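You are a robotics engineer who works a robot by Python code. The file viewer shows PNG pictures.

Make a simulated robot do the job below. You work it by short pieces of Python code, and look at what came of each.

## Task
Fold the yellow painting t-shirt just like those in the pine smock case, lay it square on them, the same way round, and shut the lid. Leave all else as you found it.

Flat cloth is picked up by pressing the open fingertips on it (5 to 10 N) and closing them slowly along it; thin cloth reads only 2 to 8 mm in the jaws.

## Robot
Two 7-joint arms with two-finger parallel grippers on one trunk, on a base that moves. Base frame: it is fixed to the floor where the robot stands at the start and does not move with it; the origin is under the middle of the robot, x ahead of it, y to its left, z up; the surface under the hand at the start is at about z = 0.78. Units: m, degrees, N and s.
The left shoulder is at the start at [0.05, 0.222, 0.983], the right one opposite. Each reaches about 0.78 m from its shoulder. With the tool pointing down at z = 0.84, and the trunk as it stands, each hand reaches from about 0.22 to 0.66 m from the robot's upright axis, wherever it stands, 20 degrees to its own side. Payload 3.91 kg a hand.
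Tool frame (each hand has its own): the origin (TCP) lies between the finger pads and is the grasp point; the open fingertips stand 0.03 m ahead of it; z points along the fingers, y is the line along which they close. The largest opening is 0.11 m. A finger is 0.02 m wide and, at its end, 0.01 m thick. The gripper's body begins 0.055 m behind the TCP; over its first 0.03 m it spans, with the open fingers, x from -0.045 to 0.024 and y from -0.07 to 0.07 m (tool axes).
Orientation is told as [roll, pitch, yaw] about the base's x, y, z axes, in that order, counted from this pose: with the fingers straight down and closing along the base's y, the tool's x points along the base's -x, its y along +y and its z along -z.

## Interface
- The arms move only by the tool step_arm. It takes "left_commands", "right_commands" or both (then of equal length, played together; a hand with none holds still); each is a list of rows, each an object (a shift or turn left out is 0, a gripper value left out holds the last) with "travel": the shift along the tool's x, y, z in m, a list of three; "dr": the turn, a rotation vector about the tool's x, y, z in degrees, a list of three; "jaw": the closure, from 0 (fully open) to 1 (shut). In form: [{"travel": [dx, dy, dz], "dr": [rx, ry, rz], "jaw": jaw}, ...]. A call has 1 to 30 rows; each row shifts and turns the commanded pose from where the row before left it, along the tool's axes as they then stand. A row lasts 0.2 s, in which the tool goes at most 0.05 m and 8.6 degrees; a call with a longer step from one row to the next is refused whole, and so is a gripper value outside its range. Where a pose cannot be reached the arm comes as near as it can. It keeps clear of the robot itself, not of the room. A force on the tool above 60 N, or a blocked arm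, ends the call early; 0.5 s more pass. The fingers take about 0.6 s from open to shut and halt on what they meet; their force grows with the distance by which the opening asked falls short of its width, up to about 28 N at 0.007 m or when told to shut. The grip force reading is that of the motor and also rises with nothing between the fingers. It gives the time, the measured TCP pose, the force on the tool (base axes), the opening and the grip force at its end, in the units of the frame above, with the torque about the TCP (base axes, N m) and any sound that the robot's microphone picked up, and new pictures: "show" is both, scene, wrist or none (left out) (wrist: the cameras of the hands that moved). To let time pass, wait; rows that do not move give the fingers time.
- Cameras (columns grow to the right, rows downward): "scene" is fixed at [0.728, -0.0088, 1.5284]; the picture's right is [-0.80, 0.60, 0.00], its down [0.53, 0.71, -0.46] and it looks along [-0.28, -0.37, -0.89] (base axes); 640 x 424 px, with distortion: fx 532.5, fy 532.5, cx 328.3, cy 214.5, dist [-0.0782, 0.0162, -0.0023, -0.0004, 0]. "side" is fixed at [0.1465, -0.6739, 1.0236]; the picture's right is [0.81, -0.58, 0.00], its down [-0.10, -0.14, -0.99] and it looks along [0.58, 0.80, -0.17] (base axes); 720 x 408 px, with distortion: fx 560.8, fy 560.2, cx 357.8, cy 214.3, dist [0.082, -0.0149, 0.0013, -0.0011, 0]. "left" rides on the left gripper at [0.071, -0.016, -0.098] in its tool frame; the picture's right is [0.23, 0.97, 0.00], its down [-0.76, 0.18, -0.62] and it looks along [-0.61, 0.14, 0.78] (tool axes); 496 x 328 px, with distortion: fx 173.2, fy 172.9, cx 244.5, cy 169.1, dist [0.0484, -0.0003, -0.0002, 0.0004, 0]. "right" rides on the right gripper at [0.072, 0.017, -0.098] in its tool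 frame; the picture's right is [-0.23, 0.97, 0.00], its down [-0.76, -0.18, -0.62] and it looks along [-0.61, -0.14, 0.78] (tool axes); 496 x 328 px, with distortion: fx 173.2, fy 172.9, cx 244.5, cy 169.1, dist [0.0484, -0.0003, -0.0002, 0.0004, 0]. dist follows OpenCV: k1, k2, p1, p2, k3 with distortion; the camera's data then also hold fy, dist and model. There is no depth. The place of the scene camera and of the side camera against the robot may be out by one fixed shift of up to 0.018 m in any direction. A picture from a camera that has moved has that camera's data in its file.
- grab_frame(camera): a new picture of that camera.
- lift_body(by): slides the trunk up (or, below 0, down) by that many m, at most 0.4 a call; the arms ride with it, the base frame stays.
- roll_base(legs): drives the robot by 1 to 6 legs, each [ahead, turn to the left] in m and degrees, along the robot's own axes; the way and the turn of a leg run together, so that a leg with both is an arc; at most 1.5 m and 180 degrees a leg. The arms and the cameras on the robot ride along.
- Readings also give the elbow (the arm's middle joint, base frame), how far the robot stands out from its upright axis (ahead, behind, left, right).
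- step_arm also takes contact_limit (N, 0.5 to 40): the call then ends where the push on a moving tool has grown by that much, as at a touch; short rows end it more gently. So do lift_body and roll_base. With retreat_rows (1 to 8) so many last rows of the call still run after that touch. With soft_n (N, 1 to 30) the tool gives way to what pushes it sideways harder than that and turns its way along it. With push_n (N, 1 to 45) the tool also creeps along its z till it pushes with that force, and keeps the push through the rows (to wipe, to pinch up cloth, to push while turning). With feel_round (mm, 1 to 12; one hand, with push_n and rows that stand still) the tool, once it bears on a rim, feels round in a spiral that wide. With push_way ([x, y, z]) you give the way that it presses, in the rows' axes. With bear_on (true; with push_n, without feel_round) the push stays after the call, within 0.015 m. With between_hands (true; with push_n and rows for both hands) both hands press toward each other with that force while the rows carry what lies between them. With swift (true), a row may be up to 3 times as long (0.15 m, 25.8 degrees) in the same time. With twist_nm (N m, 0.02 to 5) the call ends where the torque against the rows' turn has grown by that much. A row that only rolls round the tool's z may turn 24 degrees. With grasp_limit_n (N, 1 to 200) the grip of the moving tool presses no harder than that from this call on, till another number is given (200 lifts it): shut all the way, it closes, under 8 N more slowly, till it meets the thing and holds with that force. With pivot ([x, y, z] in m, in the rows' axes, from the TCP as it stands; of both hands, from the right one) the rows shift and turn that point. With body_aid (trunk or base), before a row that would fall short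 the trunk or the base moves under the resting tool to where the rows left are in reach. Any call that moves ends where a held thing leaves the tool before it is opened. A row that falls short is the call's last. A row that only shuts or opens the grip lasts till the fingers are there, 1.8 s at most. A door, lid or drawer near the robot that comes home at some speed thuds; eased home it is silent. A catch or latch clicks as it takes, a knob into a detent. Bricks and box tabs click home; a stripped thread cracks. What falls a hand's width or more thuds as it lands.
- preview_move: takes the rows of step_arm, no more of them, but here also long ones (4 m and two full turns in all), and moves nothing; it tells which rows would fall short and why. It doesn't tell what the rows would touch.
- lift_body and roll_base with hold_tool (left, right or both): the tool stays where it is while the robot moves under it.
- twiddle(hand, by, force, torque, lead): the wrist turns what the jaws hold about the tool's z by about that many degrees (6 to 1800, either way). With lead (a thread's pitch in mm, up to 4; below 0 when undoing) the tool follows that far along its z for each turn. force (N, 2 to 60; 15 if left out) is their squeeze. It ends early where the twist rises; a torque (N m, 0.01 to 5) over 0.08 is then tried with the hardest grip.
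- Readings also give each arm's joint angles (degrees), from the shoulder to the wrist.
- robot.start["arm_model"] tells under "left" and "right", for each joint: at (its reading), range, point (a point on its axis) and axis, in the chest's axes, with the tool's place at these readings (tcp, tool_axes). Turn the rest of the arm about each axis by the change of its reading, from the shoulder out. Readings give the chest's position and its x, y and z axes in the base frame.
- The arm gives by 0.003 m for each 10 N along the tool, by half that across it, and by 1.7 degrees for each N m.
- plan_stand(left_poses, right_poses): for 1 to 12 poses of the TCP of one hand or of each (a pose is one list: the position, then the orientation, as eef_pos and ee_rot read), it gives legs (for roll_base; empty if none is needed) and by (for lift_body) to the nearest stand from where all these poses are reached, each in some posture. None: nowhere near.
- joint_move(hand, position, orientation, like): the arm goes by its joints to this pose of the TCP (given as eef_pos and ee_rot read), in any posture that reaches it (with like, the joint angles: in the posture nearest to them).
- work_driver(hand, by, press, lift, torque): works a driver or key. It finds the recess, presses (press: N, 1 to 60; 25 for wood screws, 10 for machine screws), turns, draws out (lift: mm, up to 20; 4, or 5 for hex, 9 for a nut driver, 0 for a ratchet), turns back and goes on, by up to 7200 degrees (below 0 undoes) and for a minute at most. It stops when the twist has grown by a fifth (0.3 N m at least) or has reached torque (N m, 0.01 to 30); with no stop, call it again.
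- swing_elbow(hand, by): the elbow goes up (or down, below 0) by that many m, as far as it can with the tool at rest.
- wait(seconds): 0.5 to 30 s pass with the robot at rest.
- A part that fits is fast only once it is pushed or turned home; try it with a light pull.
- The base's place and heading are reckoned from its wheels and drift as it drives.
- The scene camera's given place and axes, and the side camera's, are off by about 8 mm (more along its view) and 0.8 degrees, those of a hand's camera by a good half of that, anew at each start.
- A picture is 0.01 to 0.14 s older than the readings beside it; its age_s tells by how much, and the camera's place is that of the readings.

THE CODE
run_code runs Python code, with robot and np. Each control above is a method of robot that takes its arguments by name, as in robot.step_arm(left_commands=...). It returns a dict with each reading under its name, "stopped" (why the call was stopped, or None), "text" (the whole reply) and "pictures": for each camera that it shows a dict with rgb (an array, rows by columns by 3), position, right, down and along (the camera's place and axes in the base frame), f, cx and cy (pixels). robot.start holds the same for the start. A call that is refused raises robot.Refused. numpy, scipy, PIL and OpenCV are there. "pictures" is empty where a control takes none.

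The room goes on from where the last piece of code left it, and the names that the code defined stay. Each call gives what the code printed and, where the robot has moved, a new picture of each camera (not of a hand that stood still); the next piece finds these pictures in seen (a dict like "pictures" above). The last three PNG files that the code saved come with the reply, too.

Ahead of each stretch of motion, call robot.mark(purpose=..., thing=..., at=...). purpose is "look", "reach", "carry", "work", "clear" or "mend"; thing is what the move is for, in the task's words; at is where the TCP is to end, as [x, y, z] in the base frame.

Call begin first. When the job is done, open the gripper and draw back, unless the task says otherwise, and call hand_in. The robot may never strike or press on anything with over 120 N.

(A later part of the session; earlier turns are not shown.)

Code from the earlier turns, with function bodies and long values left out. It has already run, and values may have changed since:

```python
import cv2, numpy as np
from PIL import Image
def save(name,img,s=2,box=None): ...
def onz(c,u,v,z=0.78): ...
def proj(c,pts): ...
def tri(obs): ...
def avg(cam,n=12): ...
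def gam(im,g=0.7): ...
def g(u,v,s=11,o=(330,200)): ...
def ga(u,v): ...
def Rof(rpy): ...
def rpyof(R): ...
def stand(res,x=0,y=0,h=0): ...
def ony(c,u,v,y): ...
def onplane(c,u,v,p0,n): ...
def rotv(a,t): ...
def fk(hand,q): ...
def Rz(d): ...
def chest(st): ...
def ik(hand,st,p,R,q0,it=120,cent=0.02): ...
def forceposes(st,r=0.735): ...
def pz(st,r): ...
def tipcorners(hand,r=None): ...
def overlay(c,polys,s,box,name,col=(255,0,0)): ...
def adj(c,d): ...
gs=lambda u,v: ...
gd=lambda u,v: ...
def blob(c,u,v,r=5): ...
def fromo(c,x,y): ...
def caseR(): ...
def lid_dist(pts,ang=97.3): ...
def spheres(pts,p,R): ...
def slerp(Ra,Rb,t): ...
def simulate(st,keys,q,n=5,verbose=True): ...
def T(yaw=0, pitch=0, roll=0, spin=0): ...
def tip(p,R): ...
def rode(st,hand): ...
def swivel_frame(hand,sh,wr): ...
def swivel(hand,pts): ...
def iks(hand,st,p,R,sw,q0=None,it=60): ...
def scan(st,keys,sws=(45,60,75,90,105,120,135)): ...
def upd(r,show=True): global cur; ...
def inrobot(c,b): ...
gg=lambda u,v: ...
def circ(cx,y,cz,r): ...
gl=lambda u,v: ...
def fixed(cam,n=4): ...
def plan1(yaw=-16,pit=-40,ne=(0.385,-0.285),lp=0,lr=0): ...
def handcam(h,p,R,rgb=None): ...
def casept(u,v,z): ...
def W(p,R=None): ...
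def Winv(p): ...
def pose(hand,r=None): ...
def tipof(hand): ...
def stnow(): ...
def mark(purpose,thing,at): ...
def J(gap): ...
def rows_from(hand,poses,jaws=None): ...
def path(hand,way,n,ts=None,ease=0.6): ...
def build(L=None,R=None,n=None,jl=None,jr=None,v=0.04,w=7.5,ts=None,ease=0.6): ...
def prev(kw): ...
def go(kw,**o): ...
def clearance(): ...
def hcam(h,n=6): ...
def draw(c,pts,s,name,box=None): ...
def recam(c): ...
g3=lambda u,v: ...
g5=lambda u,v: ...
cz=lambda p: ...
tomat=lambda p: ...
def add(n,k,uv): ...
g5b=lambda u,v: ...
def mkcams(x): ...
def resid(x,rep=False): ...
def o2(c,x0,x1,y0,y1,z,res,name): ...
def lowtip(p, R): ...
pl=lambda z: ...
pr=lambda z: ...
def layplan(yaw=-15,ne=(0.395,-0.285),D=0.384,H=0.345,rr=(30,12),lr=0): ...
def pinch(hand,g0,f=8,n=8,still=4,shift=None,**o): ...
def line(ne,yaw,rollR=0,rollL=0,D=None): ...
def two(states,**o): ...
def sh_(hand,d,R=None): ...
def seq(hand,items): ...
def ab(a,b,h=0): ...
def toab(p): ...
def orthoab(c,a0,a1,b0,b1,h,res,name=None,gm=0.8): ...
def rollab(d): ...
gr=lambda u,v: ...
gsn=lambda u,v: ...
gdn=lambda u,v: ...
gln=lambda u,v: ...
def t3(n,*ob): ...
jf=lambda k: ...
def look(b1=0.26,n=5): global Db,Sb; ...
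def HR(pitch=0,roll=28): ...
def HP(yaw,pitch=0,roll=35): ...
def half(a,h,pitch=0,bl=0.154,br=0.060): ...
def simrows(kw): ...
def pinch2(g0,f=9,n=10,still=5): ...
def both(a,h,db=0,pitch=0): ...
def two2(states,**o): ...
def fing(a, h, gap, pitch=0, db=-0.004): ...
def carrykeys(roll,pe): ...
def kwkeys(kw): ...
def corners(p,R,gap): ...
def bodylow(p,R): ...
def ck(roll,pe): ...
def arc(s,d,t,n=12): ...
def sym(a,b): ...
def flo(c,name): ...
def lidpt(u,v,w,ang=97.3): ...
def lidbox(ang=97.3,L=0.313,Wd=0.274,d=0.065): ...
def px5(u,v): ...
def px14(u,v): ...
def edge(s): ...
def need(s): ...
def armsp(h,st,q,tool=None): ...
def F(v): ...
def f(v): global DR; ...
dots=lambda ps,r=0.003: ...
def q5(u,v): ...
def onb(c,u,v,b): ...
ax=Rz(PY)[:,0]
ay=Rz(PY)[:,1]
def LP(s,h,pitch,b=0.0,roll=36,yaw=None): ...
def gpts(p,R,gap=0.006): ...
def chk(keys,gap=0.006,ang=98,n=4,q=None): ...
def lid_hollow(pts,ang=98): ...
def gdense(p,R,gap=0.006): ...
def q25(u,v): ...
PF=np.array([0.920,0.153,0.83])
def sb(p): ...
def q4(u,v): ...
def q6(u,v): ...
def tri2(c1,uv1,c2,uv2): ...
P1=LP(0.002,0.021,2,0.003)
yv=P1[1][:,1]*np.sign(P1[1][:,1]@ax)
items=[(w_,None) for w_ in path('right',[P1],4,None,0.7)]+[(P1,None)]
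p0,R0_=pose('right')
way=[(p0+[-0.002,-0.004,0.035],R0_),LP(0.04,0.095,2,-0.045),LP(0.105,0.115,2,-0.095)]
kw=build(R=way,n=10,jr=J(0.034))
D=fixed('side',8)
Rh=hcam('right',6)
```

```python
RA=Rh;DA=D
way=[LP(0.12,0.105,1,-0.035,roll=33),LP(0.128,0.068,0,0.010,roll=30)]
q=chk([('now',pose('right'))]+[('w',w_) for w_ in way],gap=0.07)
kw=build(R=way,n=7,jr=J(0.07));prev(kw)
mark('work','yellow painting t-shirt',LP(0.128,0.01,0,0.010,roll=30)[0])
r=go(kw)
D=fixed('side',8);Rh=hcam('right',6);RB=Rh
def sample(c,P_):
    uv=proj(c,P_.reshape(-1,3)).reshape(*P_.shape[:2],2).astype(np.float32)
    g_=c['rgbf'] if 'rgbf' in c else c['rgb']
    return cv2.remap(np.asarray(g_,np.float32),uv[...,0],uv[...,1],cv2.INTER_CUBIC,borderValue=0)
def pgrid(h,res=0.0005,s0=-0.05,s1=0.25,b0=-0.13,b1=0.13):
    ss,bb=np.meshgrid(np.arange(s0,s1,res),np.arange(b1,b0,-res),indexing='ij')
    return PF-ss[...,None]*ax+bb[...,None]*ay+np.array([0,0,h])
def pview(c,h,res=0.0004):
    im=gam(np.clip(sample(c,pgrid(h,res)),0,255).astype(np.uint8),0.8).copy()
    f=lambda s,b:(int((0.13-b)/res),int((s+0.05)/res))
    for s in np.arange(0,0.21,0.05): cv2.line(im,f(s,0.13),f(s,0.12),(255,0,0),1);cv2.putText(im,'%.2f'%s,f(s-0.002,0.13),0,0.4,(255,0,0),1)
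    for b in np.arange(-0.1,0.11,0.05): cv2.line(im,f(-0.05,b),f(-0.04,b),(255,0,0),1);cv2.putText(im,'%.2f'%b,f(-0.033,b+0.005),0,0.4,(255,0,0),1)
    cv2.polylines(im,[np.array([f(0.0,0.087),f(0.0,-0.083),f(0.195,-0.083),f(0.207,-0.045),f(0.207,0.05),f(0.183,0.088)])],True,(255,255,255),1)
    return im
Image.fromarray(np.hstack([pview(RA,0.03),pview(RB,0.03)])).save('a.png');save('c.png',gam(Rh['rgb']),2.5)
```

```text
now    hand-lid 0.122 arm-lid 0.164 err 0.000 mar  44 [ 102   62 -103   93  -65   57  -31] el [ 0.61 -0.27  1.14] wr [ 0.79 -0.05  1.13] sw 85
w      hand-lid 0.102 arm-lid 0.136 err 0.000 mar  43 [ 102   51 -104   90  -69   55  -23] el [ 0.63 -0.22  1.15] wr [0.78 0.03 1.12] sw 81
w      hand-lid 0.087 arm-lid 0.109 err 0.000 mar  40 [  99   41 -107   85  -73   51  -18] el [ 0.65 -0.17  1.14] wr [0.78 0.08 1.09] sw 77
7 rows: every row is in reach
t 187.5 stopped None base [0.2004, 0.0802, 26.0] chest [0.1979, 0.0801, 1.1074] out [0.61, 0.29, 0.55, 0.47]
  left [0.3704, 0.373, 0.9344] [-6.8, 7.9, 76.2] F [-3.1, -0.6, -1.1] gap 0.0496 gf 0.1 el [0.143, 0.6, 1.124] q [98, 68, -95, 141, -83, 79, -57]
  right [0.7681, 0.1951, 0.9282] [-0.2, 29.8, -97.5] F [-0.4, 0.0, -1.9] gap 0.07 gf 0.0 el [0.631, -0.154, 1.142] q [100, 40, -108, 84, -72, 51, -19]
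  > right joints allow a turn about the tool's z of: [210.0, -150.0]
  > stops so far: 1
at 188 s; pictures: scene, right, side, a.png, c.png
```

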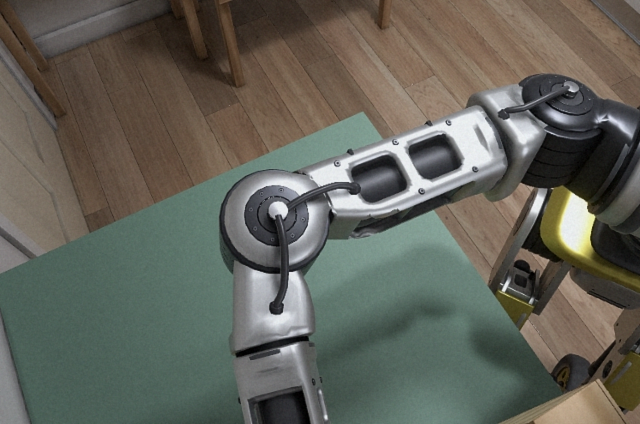

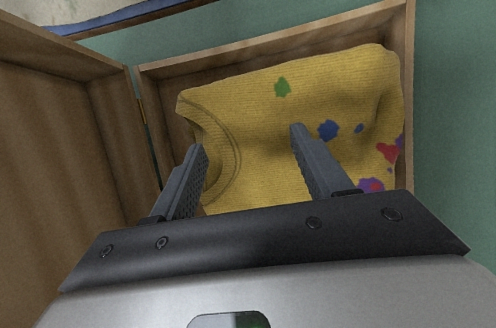

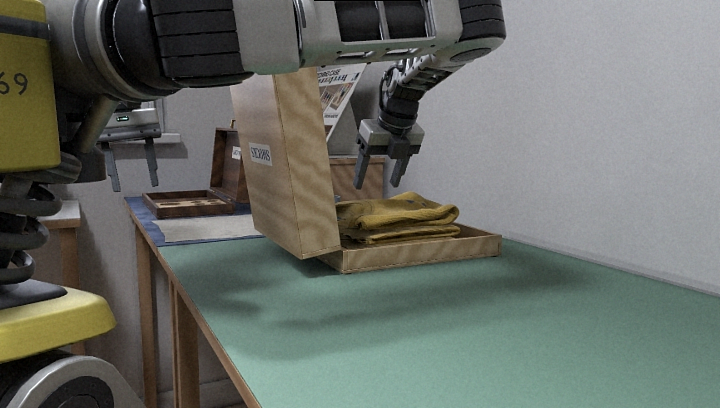

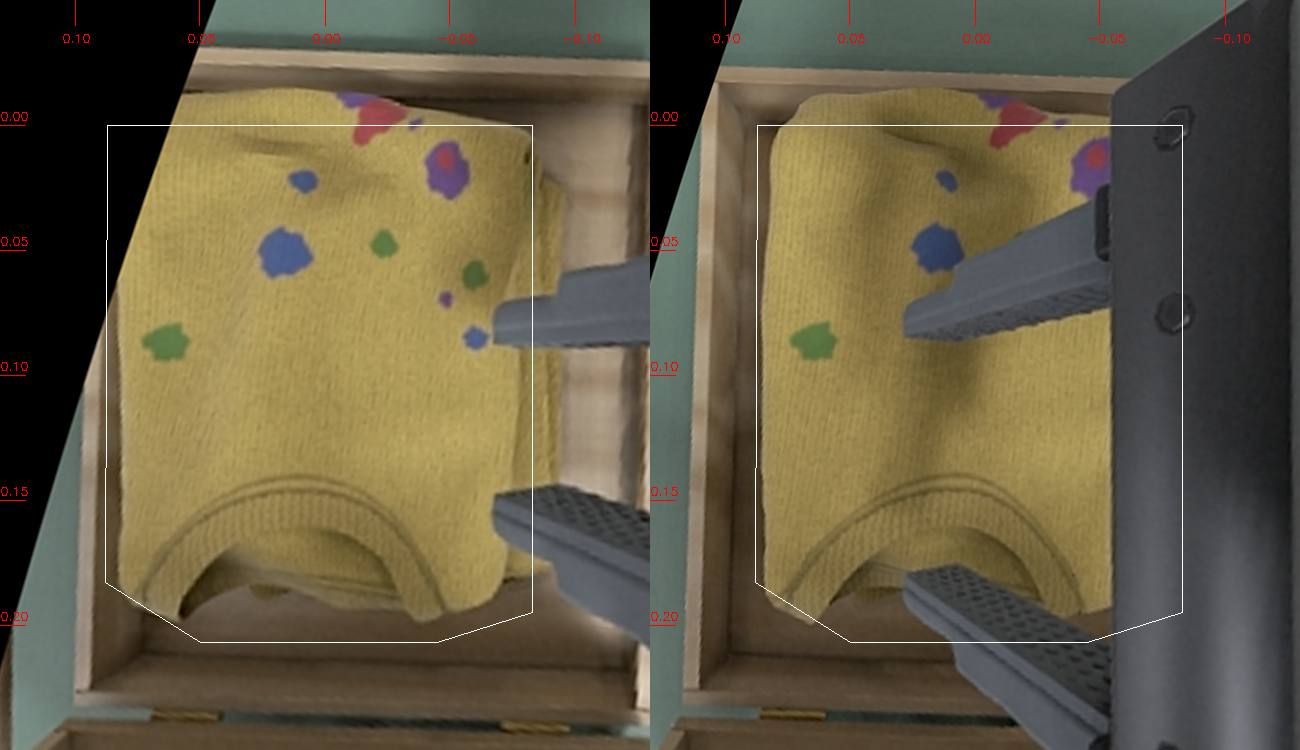

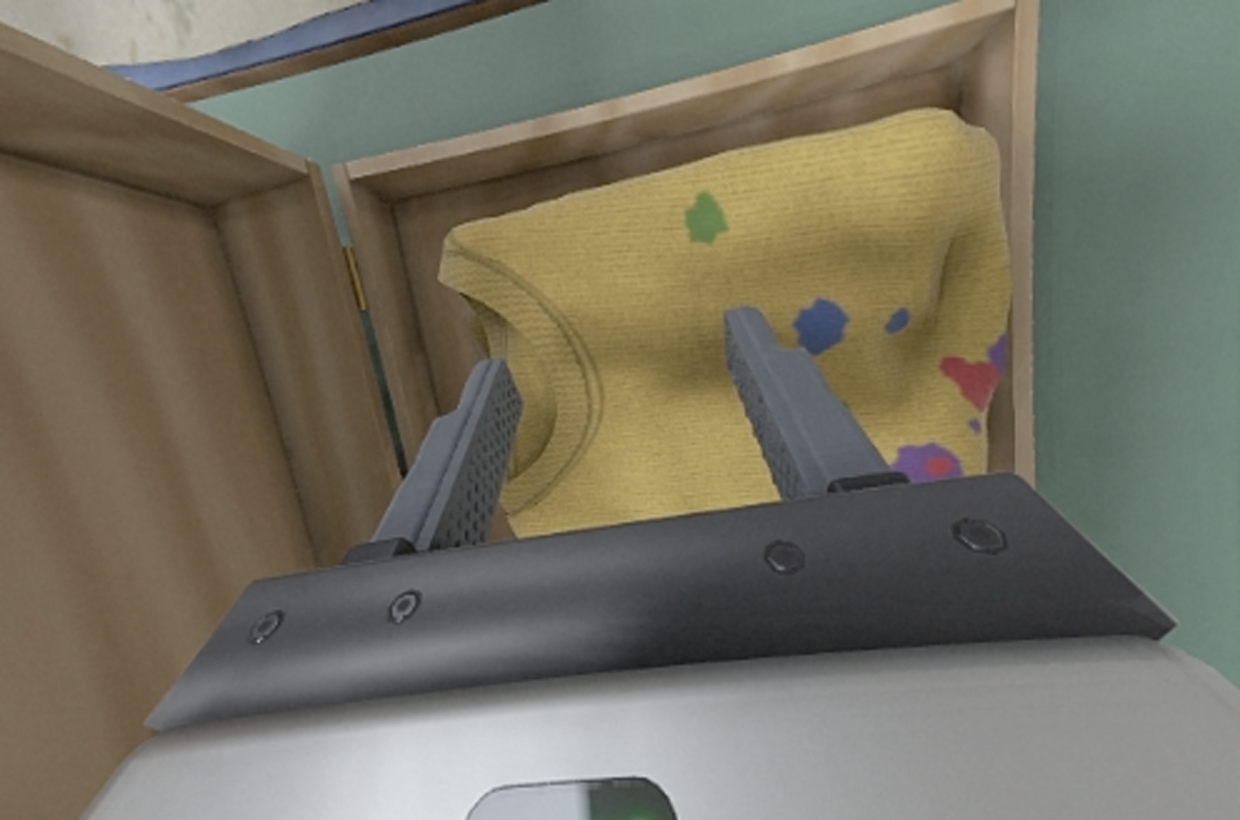

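```python
from scipy.ndimage import gaussian_filter as gf_
def hmap(c1,c2,res=0.0007,sig=7):
    hs=np.arange(-0.01,0.062,0.001);sc=[]
    for h in hs:
        P_=pgrid(h,res);a=sample(c1,P_);b=sample(c2,P_)
        a=np.log(np.clip(a,5,None));b=np.log(np.clip(b,5,None))
        a=a-gf_(a,(4,4,0));b=b-gf_(b,(4,4,0))
        n=gf_((a*b).sum(2),sig)/np.sqrt(gf_((a*a).sum(2),sig)*gf_((b*b).sum(2),sig)+1e-9);sc.append(n)
    sc=np.array(sc);return hs[sc.argmax(0)],sc.max(0)
Hm,Cf=hmap(RA,RB)
res=0.0007
print('    b:',' '.join('%6.3f'%b for b in np.arange(0.07,-0.051,-0.015)))
for s in np.arange(0,0.2,0.015):
    print('%.3f '%s,' '.join(('%6.3f'%Hm[int((s+0.05)/res),int((0.13-b)/res)] if Cf[int((s+0.05)/res),int((0.13-b)/res)]>0.45 else '   .  ') for b in np.arange(0.07,-0.051,-0.015)))
```

```text
b:  0.070  0.055  0.040  0.025  0.010 -0.005 -0.020 -0.035 -0.050
0.000     .      .      .    0.060    .    0.020  0.022  0.022  0.026
0.015     .      .      .      .    0.024    .      .    0.027    .  
0.030     .      .      .      .    0.029    .      .      .      .  
0.045     .      .      .    0.032  0.033    .      .      .      .  
0.060     .    0.028    .    0.036  0.034    .      .      .      .  
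0.075   0.029  0.028    .      .      .      .      .      .      .  
0.090   0.028  0.028    .      .      .      .      .      .      .  
0.105   0.053  0.030    .    0.039    .      .      .      .      .  
0.120     .      .      .    0.039    .      .    0.025  0.026    .  
0.135     .      .    0.038  0.039  0.036  0.032    .      .      .  
0.150     .    0.036  0.037  0.037  0.035  0.030  0.024    .      .  
0.165     .    0.034  0.034  0.004    .    0.026  0.023  0.022    .  
0.180   0.029  0.030  0.031    .      .      .    0.023  0.024    .  
0.195     .      .   -0.000    .      .      .      .    0.024  0.022
at 188 s; pictures: none, as the robot has not moved
```

```python
kw=build(R=[LP(0.12,0.045,0,0.02,roll=28)],n=3,jr=J(0.062))
r=go(kw)
kw=build(R=[LP(0.12,0.004,0,0.02,roll=28)],n=8,ease=0.2)
r=go(kw,contact_limit=6);print(sb(tipof('right')))
D=fixed('side',8);Rh=hcam('right',4)
save('a.png',gam(D['rgb'],0.7),8,(335,170,485,265));Image.fromarray(pview(Rh,0.022)).save('b.png')
```

```text
t 188.6 stopped None base [0.2003, 0.0802, 26.0] chest [0.1979, 0.08, 1.1074] out [0.62, 0.29, 0.55, 0.46]
  left [0.3703, 0.3729, 0.9345] [-6.8, 7.9, 76.3] F [-3.1, -0.4, -1.1] gap 0.0496 gf 0.0 el [0.143, 0.6, 1.124] q [98, 68, -95, 141, -83, 79, -57]
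  right [0.7772, 0.2045, 0.9064] [-0.2, 28.3, -97.5] F [-0.5, -0.1, -1.6] gap 0.062 gf 0.1 el [0.635, -0.135, 1.131] q [97, 37, -108, 79, -72, 51, -21]
  > right joints allow a turn about the tool's z of: [210.0, -150.0]
  > stops so far: 1
t 191.0 stopped stopped in row 8 (right hand): the force on the tool changed by as much as was asked; the commanded pose now lies on the row's line, as far along as the tool got base [0.2003, 0.0802, 26.0] chest [0.1977, 0.08, 1.1074] out [0.62, 0.29, 0.55, 0.45]
  left [0.3701, 0.3729, 0.9344] [-6.8, 7.9, 76.3] F [-3.0, -1.3, -1.6] gap 0.0496 gf 0.1 el [0.143, 0.6, 1.124] q [98, 68, -95, 141, -83, 79, -57]
  right [0.7787, 0.2042, 0.8728] [0.2, 28.3, -97.4] F [-0.6, 1.2, 3.6] gap 0.0619 gf 0.1 el [0.6361, -0.131, 1.115] q [93, 36, -108, 78, -74, 48, -21]
  > right joints allow a turn about the tool's z of: [210.0, -150.0]
  > stops so far: 1
  > stopped in row 8 (right hand): the force on the tool changed by as much as was asked; the commanded pose now lies on the row's line, as far along as the tool got
[0.118 0.029 0.016]
at 191 s; pictures: scene, right, side, a.png, b.png
```

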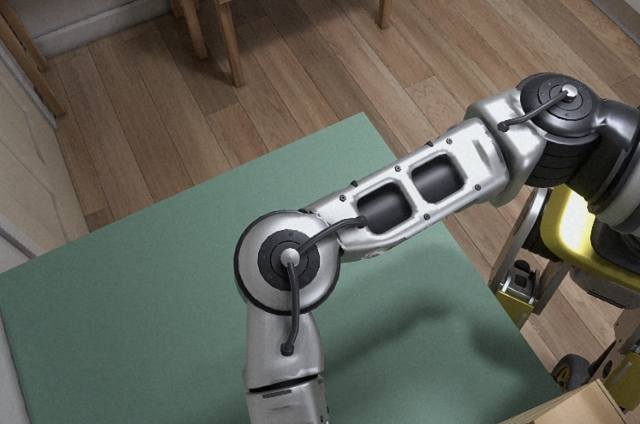

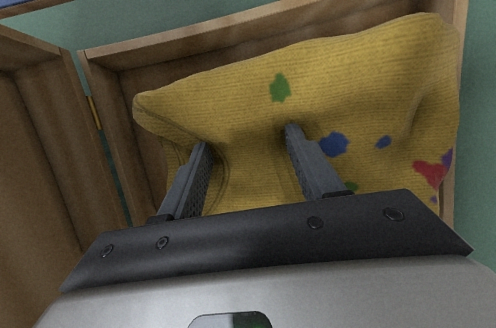

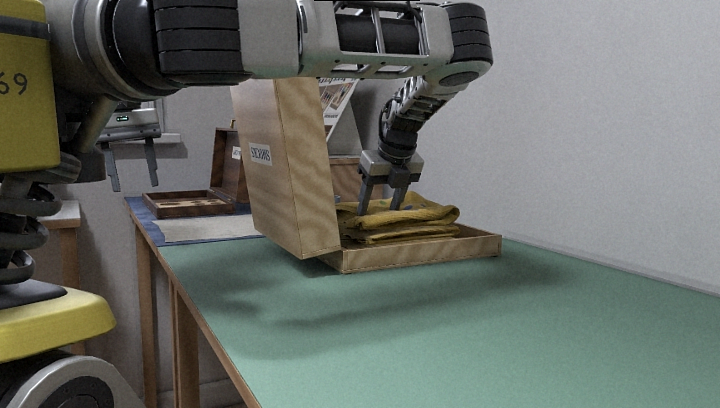

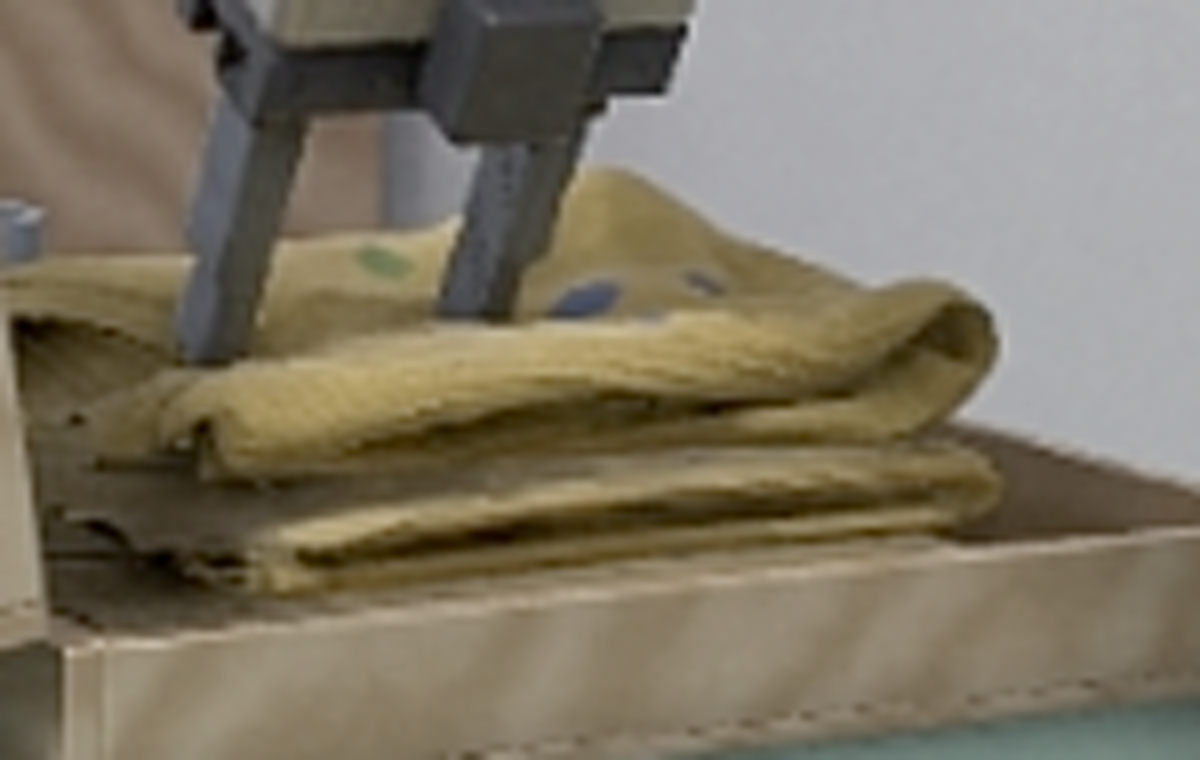

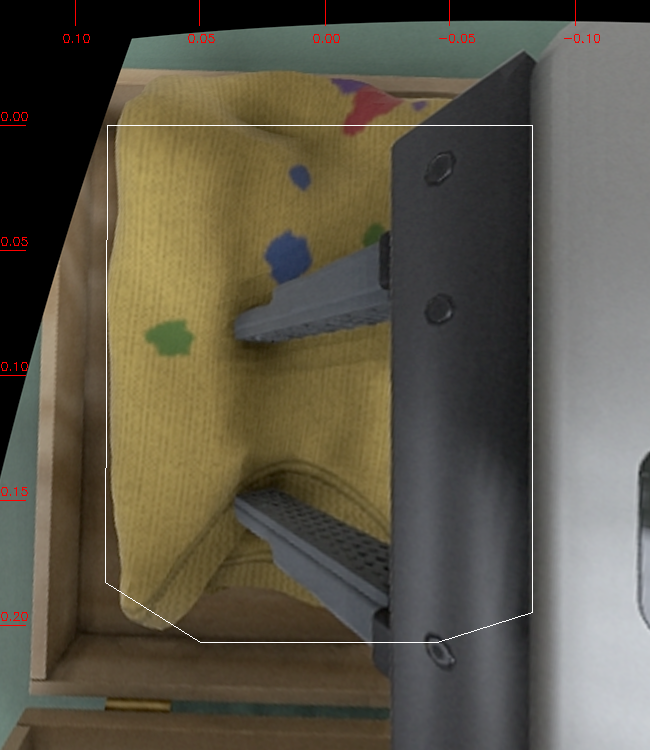

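```python
way=[LP(0.118,0.05,0,0.018,roll=29),LP(0.075,0.078,-2,0.035,roll=33),LP(0.028,0.075,-5,0.058,roll=36)]
q=chk([('now',pose('right'))]+[('w',w_) for w_ in way]+[('p',LP(0.028,0.012,-5,0.058,roll=36))],gap=0.03)
kw=build(R=way,n=9,jr=lambda k:[J(0.062)]*3+[J(g_) for g_ in np.linspace(0.055,0.012,k-3)]);prev(kw)
mark('work','yellow painting t-shirt',LP(0.028,0.012,-5,0.058)[0])
r=go(kw)
D=fixed('side',8);Rh=hcam('right',4)
save('a.png',gam(D['rgb'],0.7),8,(335,170,485,265));Image.fromarray(pview(Rh,0.025)).save('b.png')
```

```text
now    hand-lid 0.089 arm-lid 0.104 err 0.000 mar  39 [  93   36 -108   78  -74   48  -21] el [ 0.66 -0.15  1.11] wr [0.79 0.1  1.04] sw 75
w      hand-lid 0.090 arm-lid 0.106 err 0.000 mar  39 [  97   38 -107   80  -72   51  -21] el [ 0.65 -0.16  1.13] wr [0.79 0.09 1.08] sw 77
w      hand-lid 0.105 arm-lid 0.116 err 0.000 mar  41 [  96   35 -103   68  -68   53  -30] el [ 0.66 -0.14  1.13] wr [0.83 0.09 1.1 ] sw 80
w      hand-lid 0.148 arm-lid 0.118 err 0.000 mar  45 [ 92  27 -99  51 -64  53 -43] el [ 0.66 -0.1   1.11] wr [0.87 0.1  1.09] sw 82
p      hand-lid 0.171 arm-lid 0.109 err 0.000 mar  45 [ 85  26 -98  47 -64  48 -47] el [ 0.66 -0.09  1.08] wr [0.87 0.1  1.03] sw 82
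9 rows: every row is in reach
t 193.1 stopped None base [0.2004, 0.0802, 26.0] chest [0.198, 0.08, 1.1074] out [0.7, 0.29, 0.55, 0.4]
  left [0.3705, 0.373, 0.9344] [-6.8, 7.9, 76.2] F [-3.3, -1.5, -1.6] gap 0.0496 gf 0.1 el [0.143, 0.6, 1.124] q [98, 68, -95, 141, -83, 79, -57]
  right [0.8692, 0.2268, 0.9323] [5.8, 35.6, -94.0] F [-0.3, 0.0, 0.1] gap 0.012 gf 0.1 el [0.638, -0.084, 1.109] q [91, 27, -97, 50, -65, 54, -42]
  > right joints allow a turn about the tool's z of: [230.0, -130.0]
  > stops so far: 1
at 193 s; pictures: scene, right, side, a.png, b.png
```

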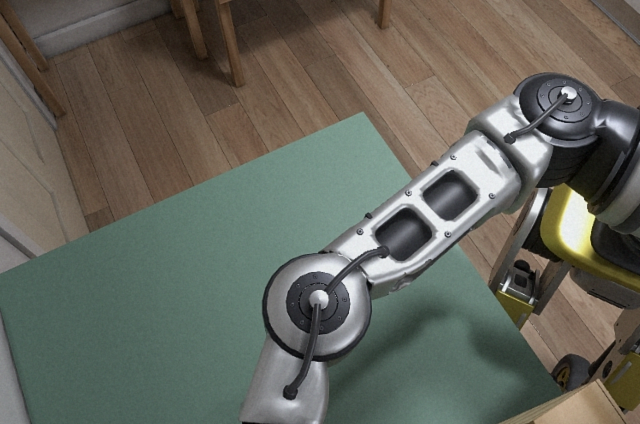

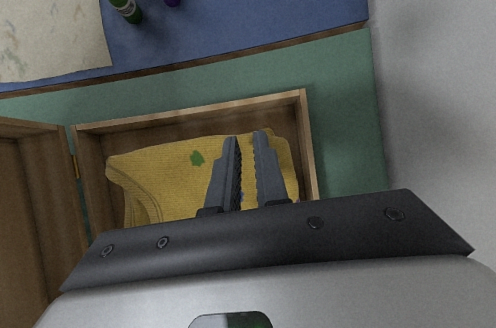

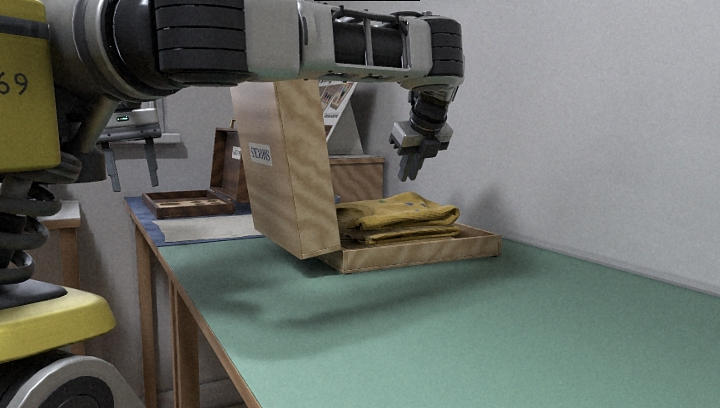

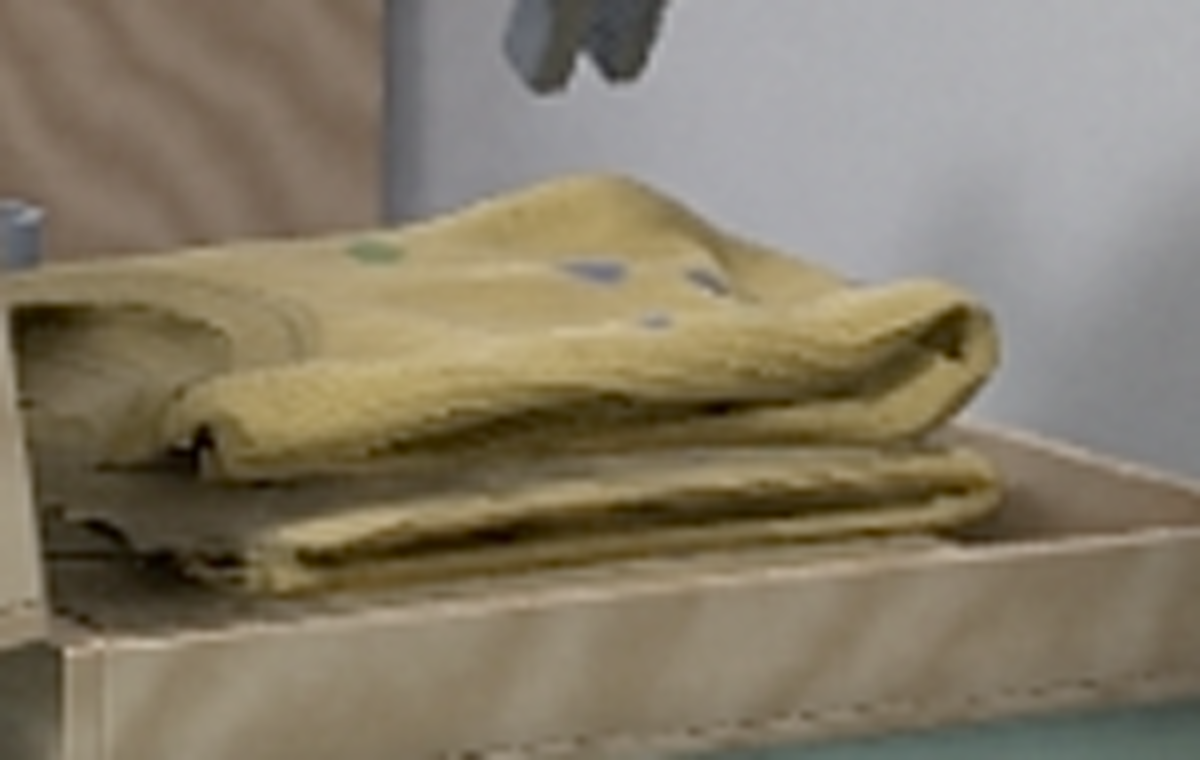

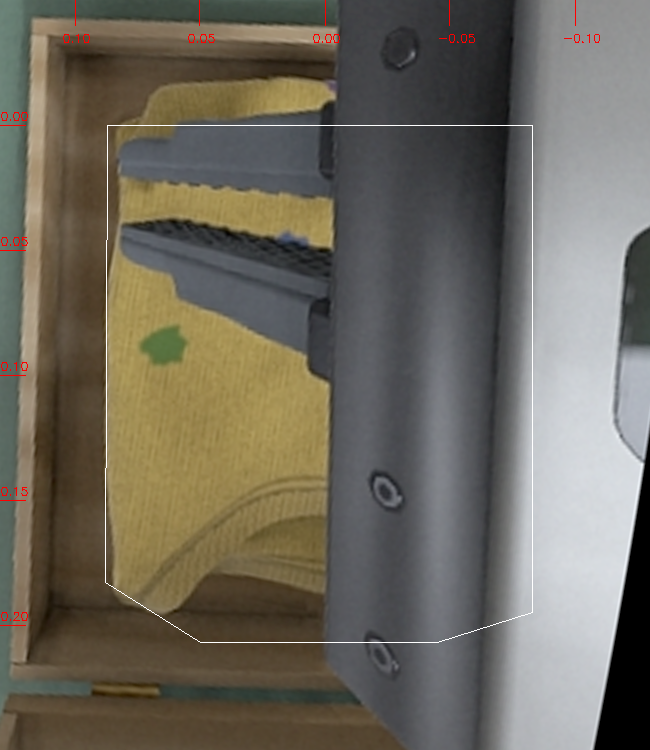

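```python
kw=build(R=[LP(0.025,0.05,-5,0.057),LP(0.024,0.008,-5,0.057)],n=9,ease=0.2,ts=[0.25,1])
r=go(kw,contact_limit=6);print(sb(tipof('right')))
D=fixed('side',8);Rh=hcam('right',4)
save('a.png',gam(D['rgb'],0.7),8,(335,170,485,265));Image.fromarray(pview(Rh,0.022)).save('b.png')
```

```text
t 196.2 stopped None base [0.2003, 0.0802, 26.0] chest [0.1976, 0.08, 1.1075] out [0.71, 0.29, 0.55, 0.39]
  left [0.3702, 0.373, 0.9345] [-6.8, 7.9, 76.3] F [-3.1, -1.2, -2.2] gap 0.0496 gf 0.2 el [0.143, 0.6, 1.124] q [98, 68, -95, 141, -83, 79, -57]
  right [0.8736, 0.2246, 0.8706] [6.0, 35.7, -94.0] F [-0.1, -0.3, 3.2] gap 0.012 gf 0.4 el [0.636, -0.075, 1.075] q [84, 25, -96, 45, -65, 50, -48]
  > right joints allow a turn about the tool's z of: [240.0, -120.0]
  > stops so far: 1
[0.025 0.065 0.016]
at 196 s; pictures: scene, right, side, a.png, b.png
```

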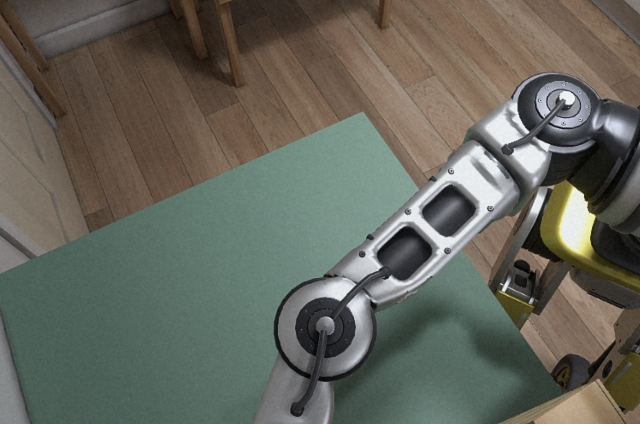

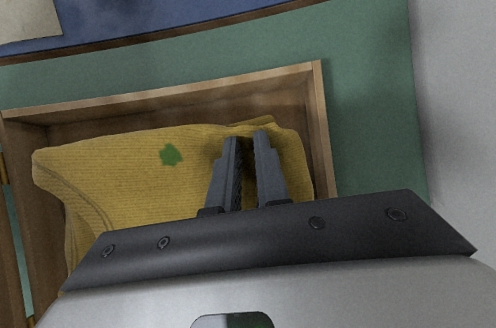

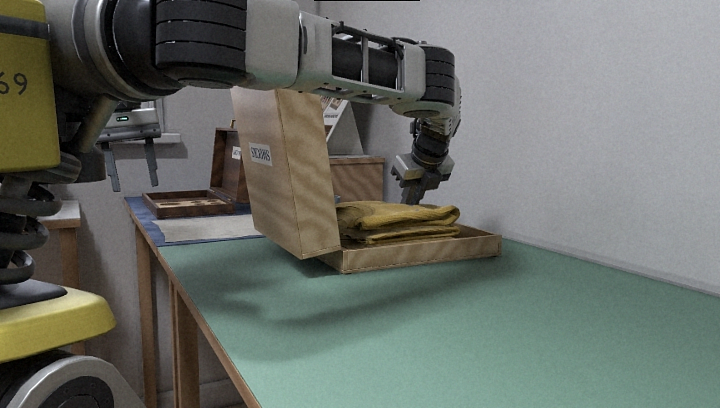

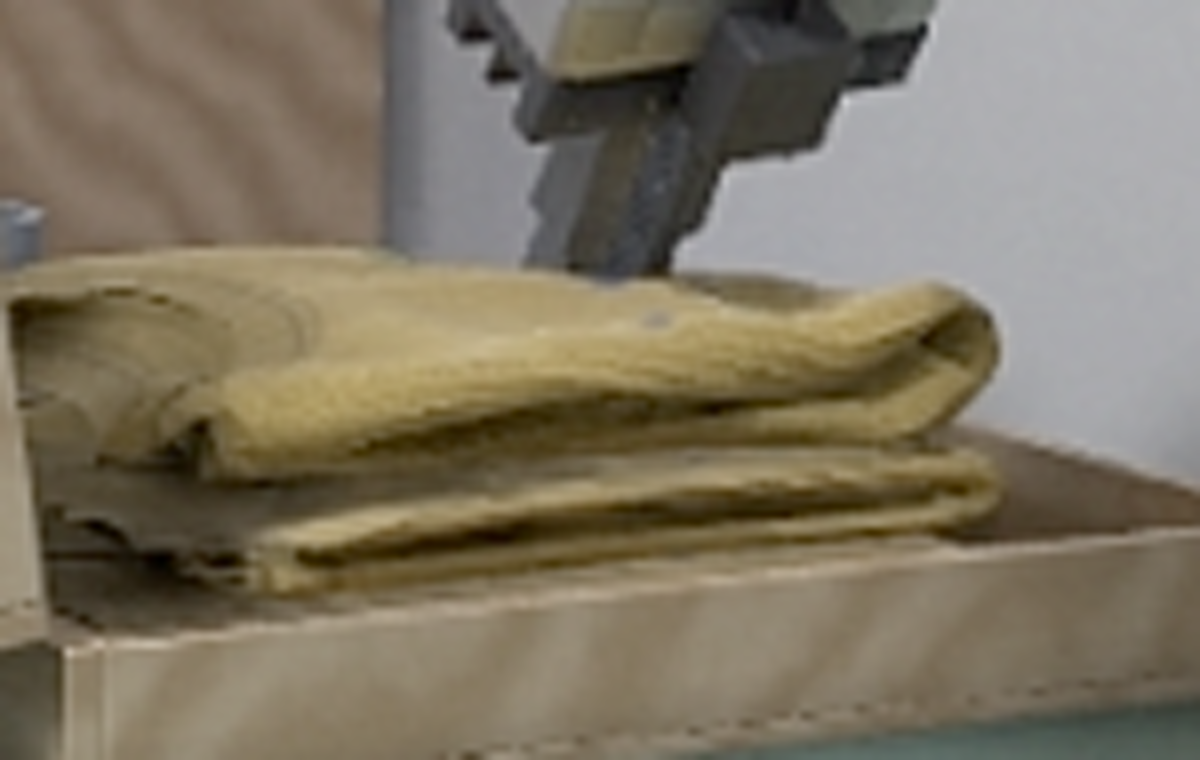

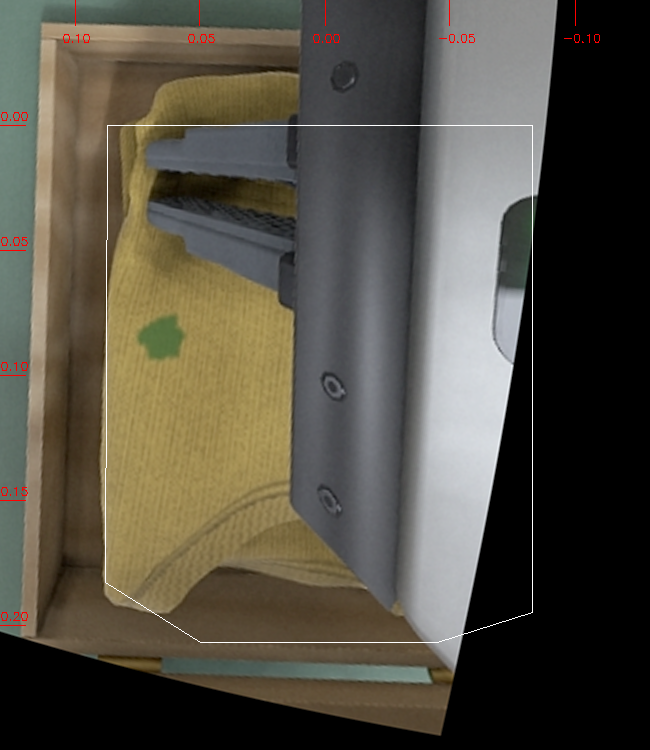

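```python
way=[LP(0.024,0.055,-5,0.05),LP(0.022,0.068,-3,-0.01,roll=33),LP(0.02,0.052,-2,-0.072,roll=30)]
kw=build(R=way,n=9);prev(kw)
mark('work','yellow painting t-shirt',LP(0.02,0.012,-2,-0.072,roll=30)[0])
r=go(kw)
D=fixed('side',6);Rh=hcam('right',4);RC=Rh
im1=gam(D['rgb'],0.7)
kw=build(R=[LP(0.019,0.010,-2,-0.072,roll=30)],n=7,ease=0.2)
r=go(kw,contact_limit=6);print(sb(tipof('right')))
D=fixed('side',6);Rh=hcam('right',4)
save('a.png',im1,8,(335,170,485,265));save('b.png',gam(D['rgb'],0.7),8,(335,170,485,265));Image.fromarray(np.hstack([pview(RC,0.025),pview(Rh,0.025)])).save('c.png')
```

```text
9 rows: every row is in reach
t 198.4 stopped None base [0.2004, 0.0802, 26.0] chest [0.198, 0.08, 1.1077] out [0.65, 0.29, 0.55, 0.48]
  left [0.3705, 0.373, 0.9344] [-6.8, 7.9, 76.3] F [-2.3, -0.8, -1.8] gap 0.0496 gf 0.0 el [0.143, 0.6, 1.124] q [98, 68, -95, 141, -83, 79, -57]
  right [0.8632, 0.0996, 0.911] [2.4, 30.0, -96.2] F [-0.1, 0.7, -0.4] gap 0.012 gf 0.1 el [0.627, -0.18, 1.111] q [92, 46, -100, 65, -66, 59, -45]
  > right joints allow a turn about the tool's z of: [230.0, -130.0]
  > stops so far: 1
t 200.6 stopped None base [0.2004, 0.0802, 26.0] chest [0.1979, 0.0801, 1.1077] out [0.65, 0.29, 0.55, 0.48]
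  left [0.3704, 0.373, 0.9344] [-6.8, 7.9, 76.3] F [-2.2, -1.3, -1.9] gap 0.0496 gf 0.0 el [0.143, 0.6, 1.124] q [98, 68, -95, 141, -83, 79, -57]
  right [0.8638, 0.0992, 0.8716] [2.4, 30.0, -96.2] F [0.3, 0.2, 1.7] gap 0.012 gf 0.4 el [0.628, -0.175, 1.092] q [87, 45, -100, 63, -66, 55, -48]
  > right joints allow a turn about the tool's z of: [240.0, -120.0]
  > stops so far: 1
[ 0.019 -0.063  0.016]
at 201 s; pictures: scene, right, side, a.png, b.png, c.png
```

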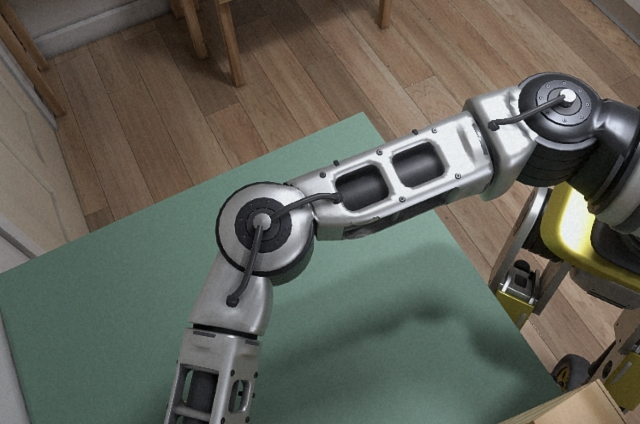

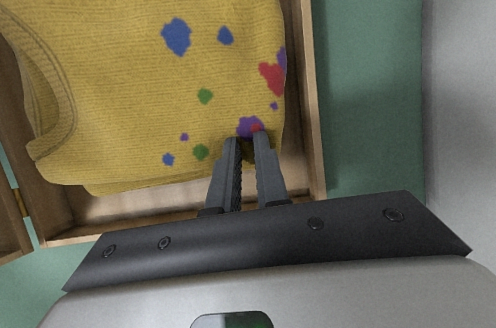

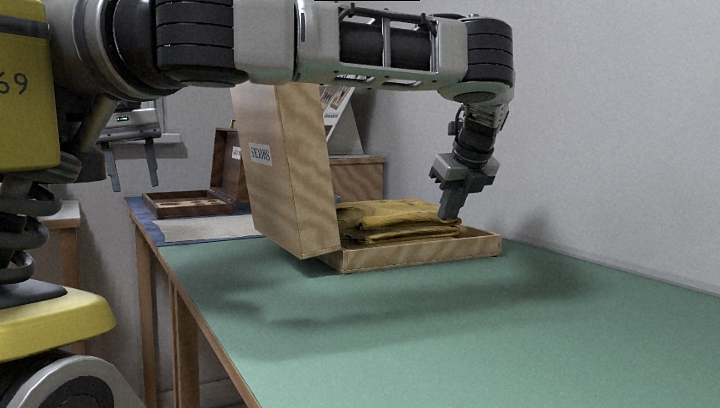

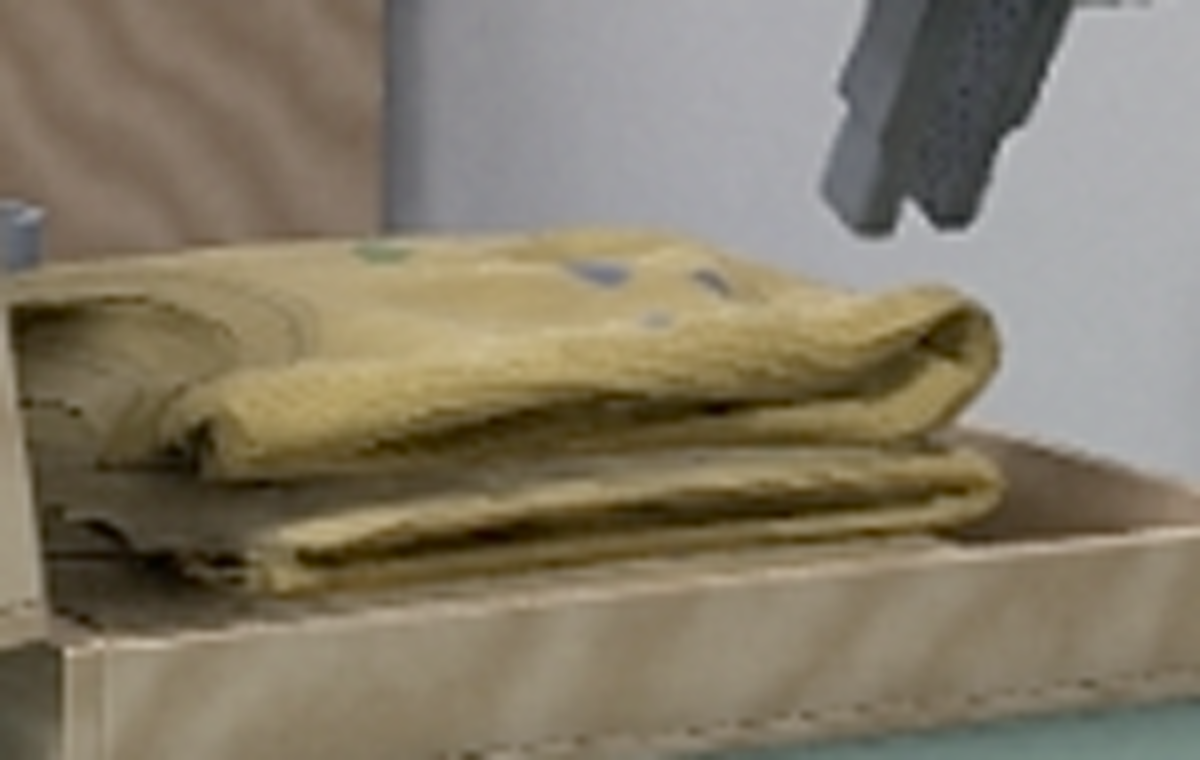

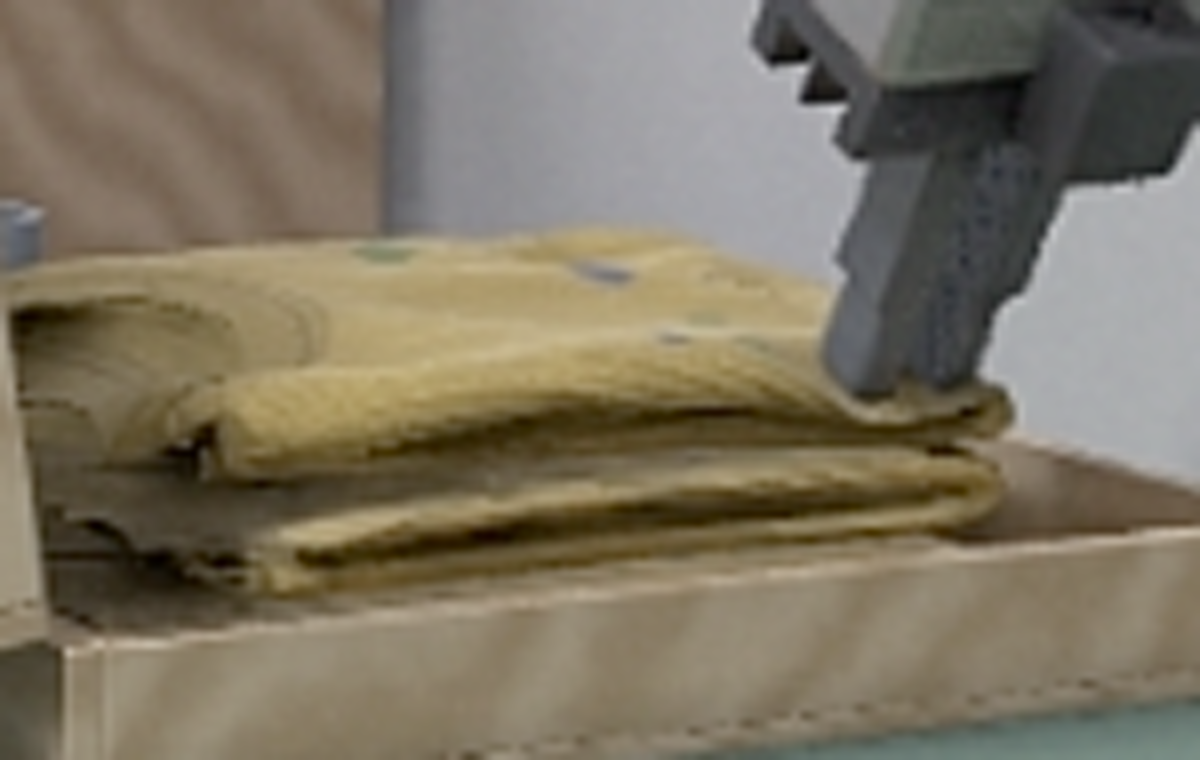

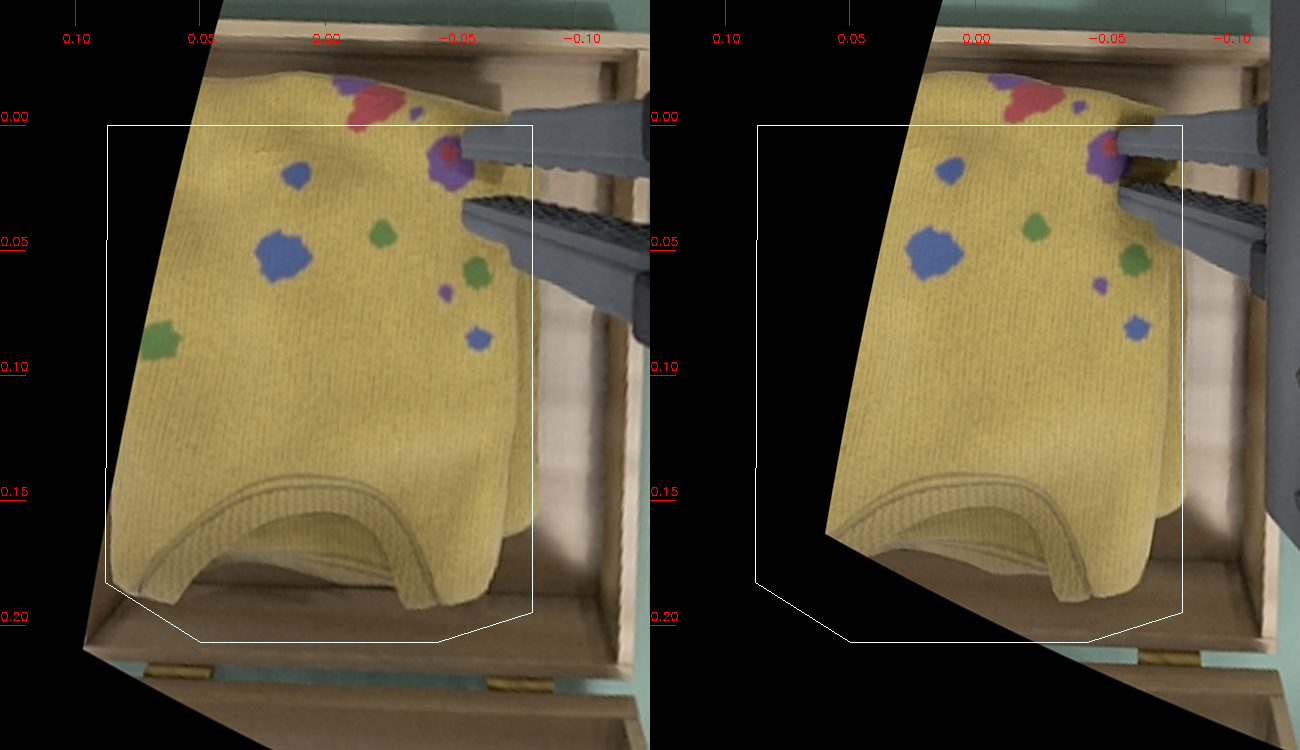

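```python
save('a.png',gam(RA['rgb']),6,(110,10,220,215));save('b.png',gam(RC['rgb']),3,None);save('c.png',gam(RB['rgb']),5,(0,0,200,230))
print(RA['position'],RB['position'],RC['position'])
```

```text
[0.8199 0.0637 1.0917] [0.813  0.1883 1.0449] [0.9018 0.0913 1.0283]
at 201 s; pictures: a.png, b.png, c.png
```

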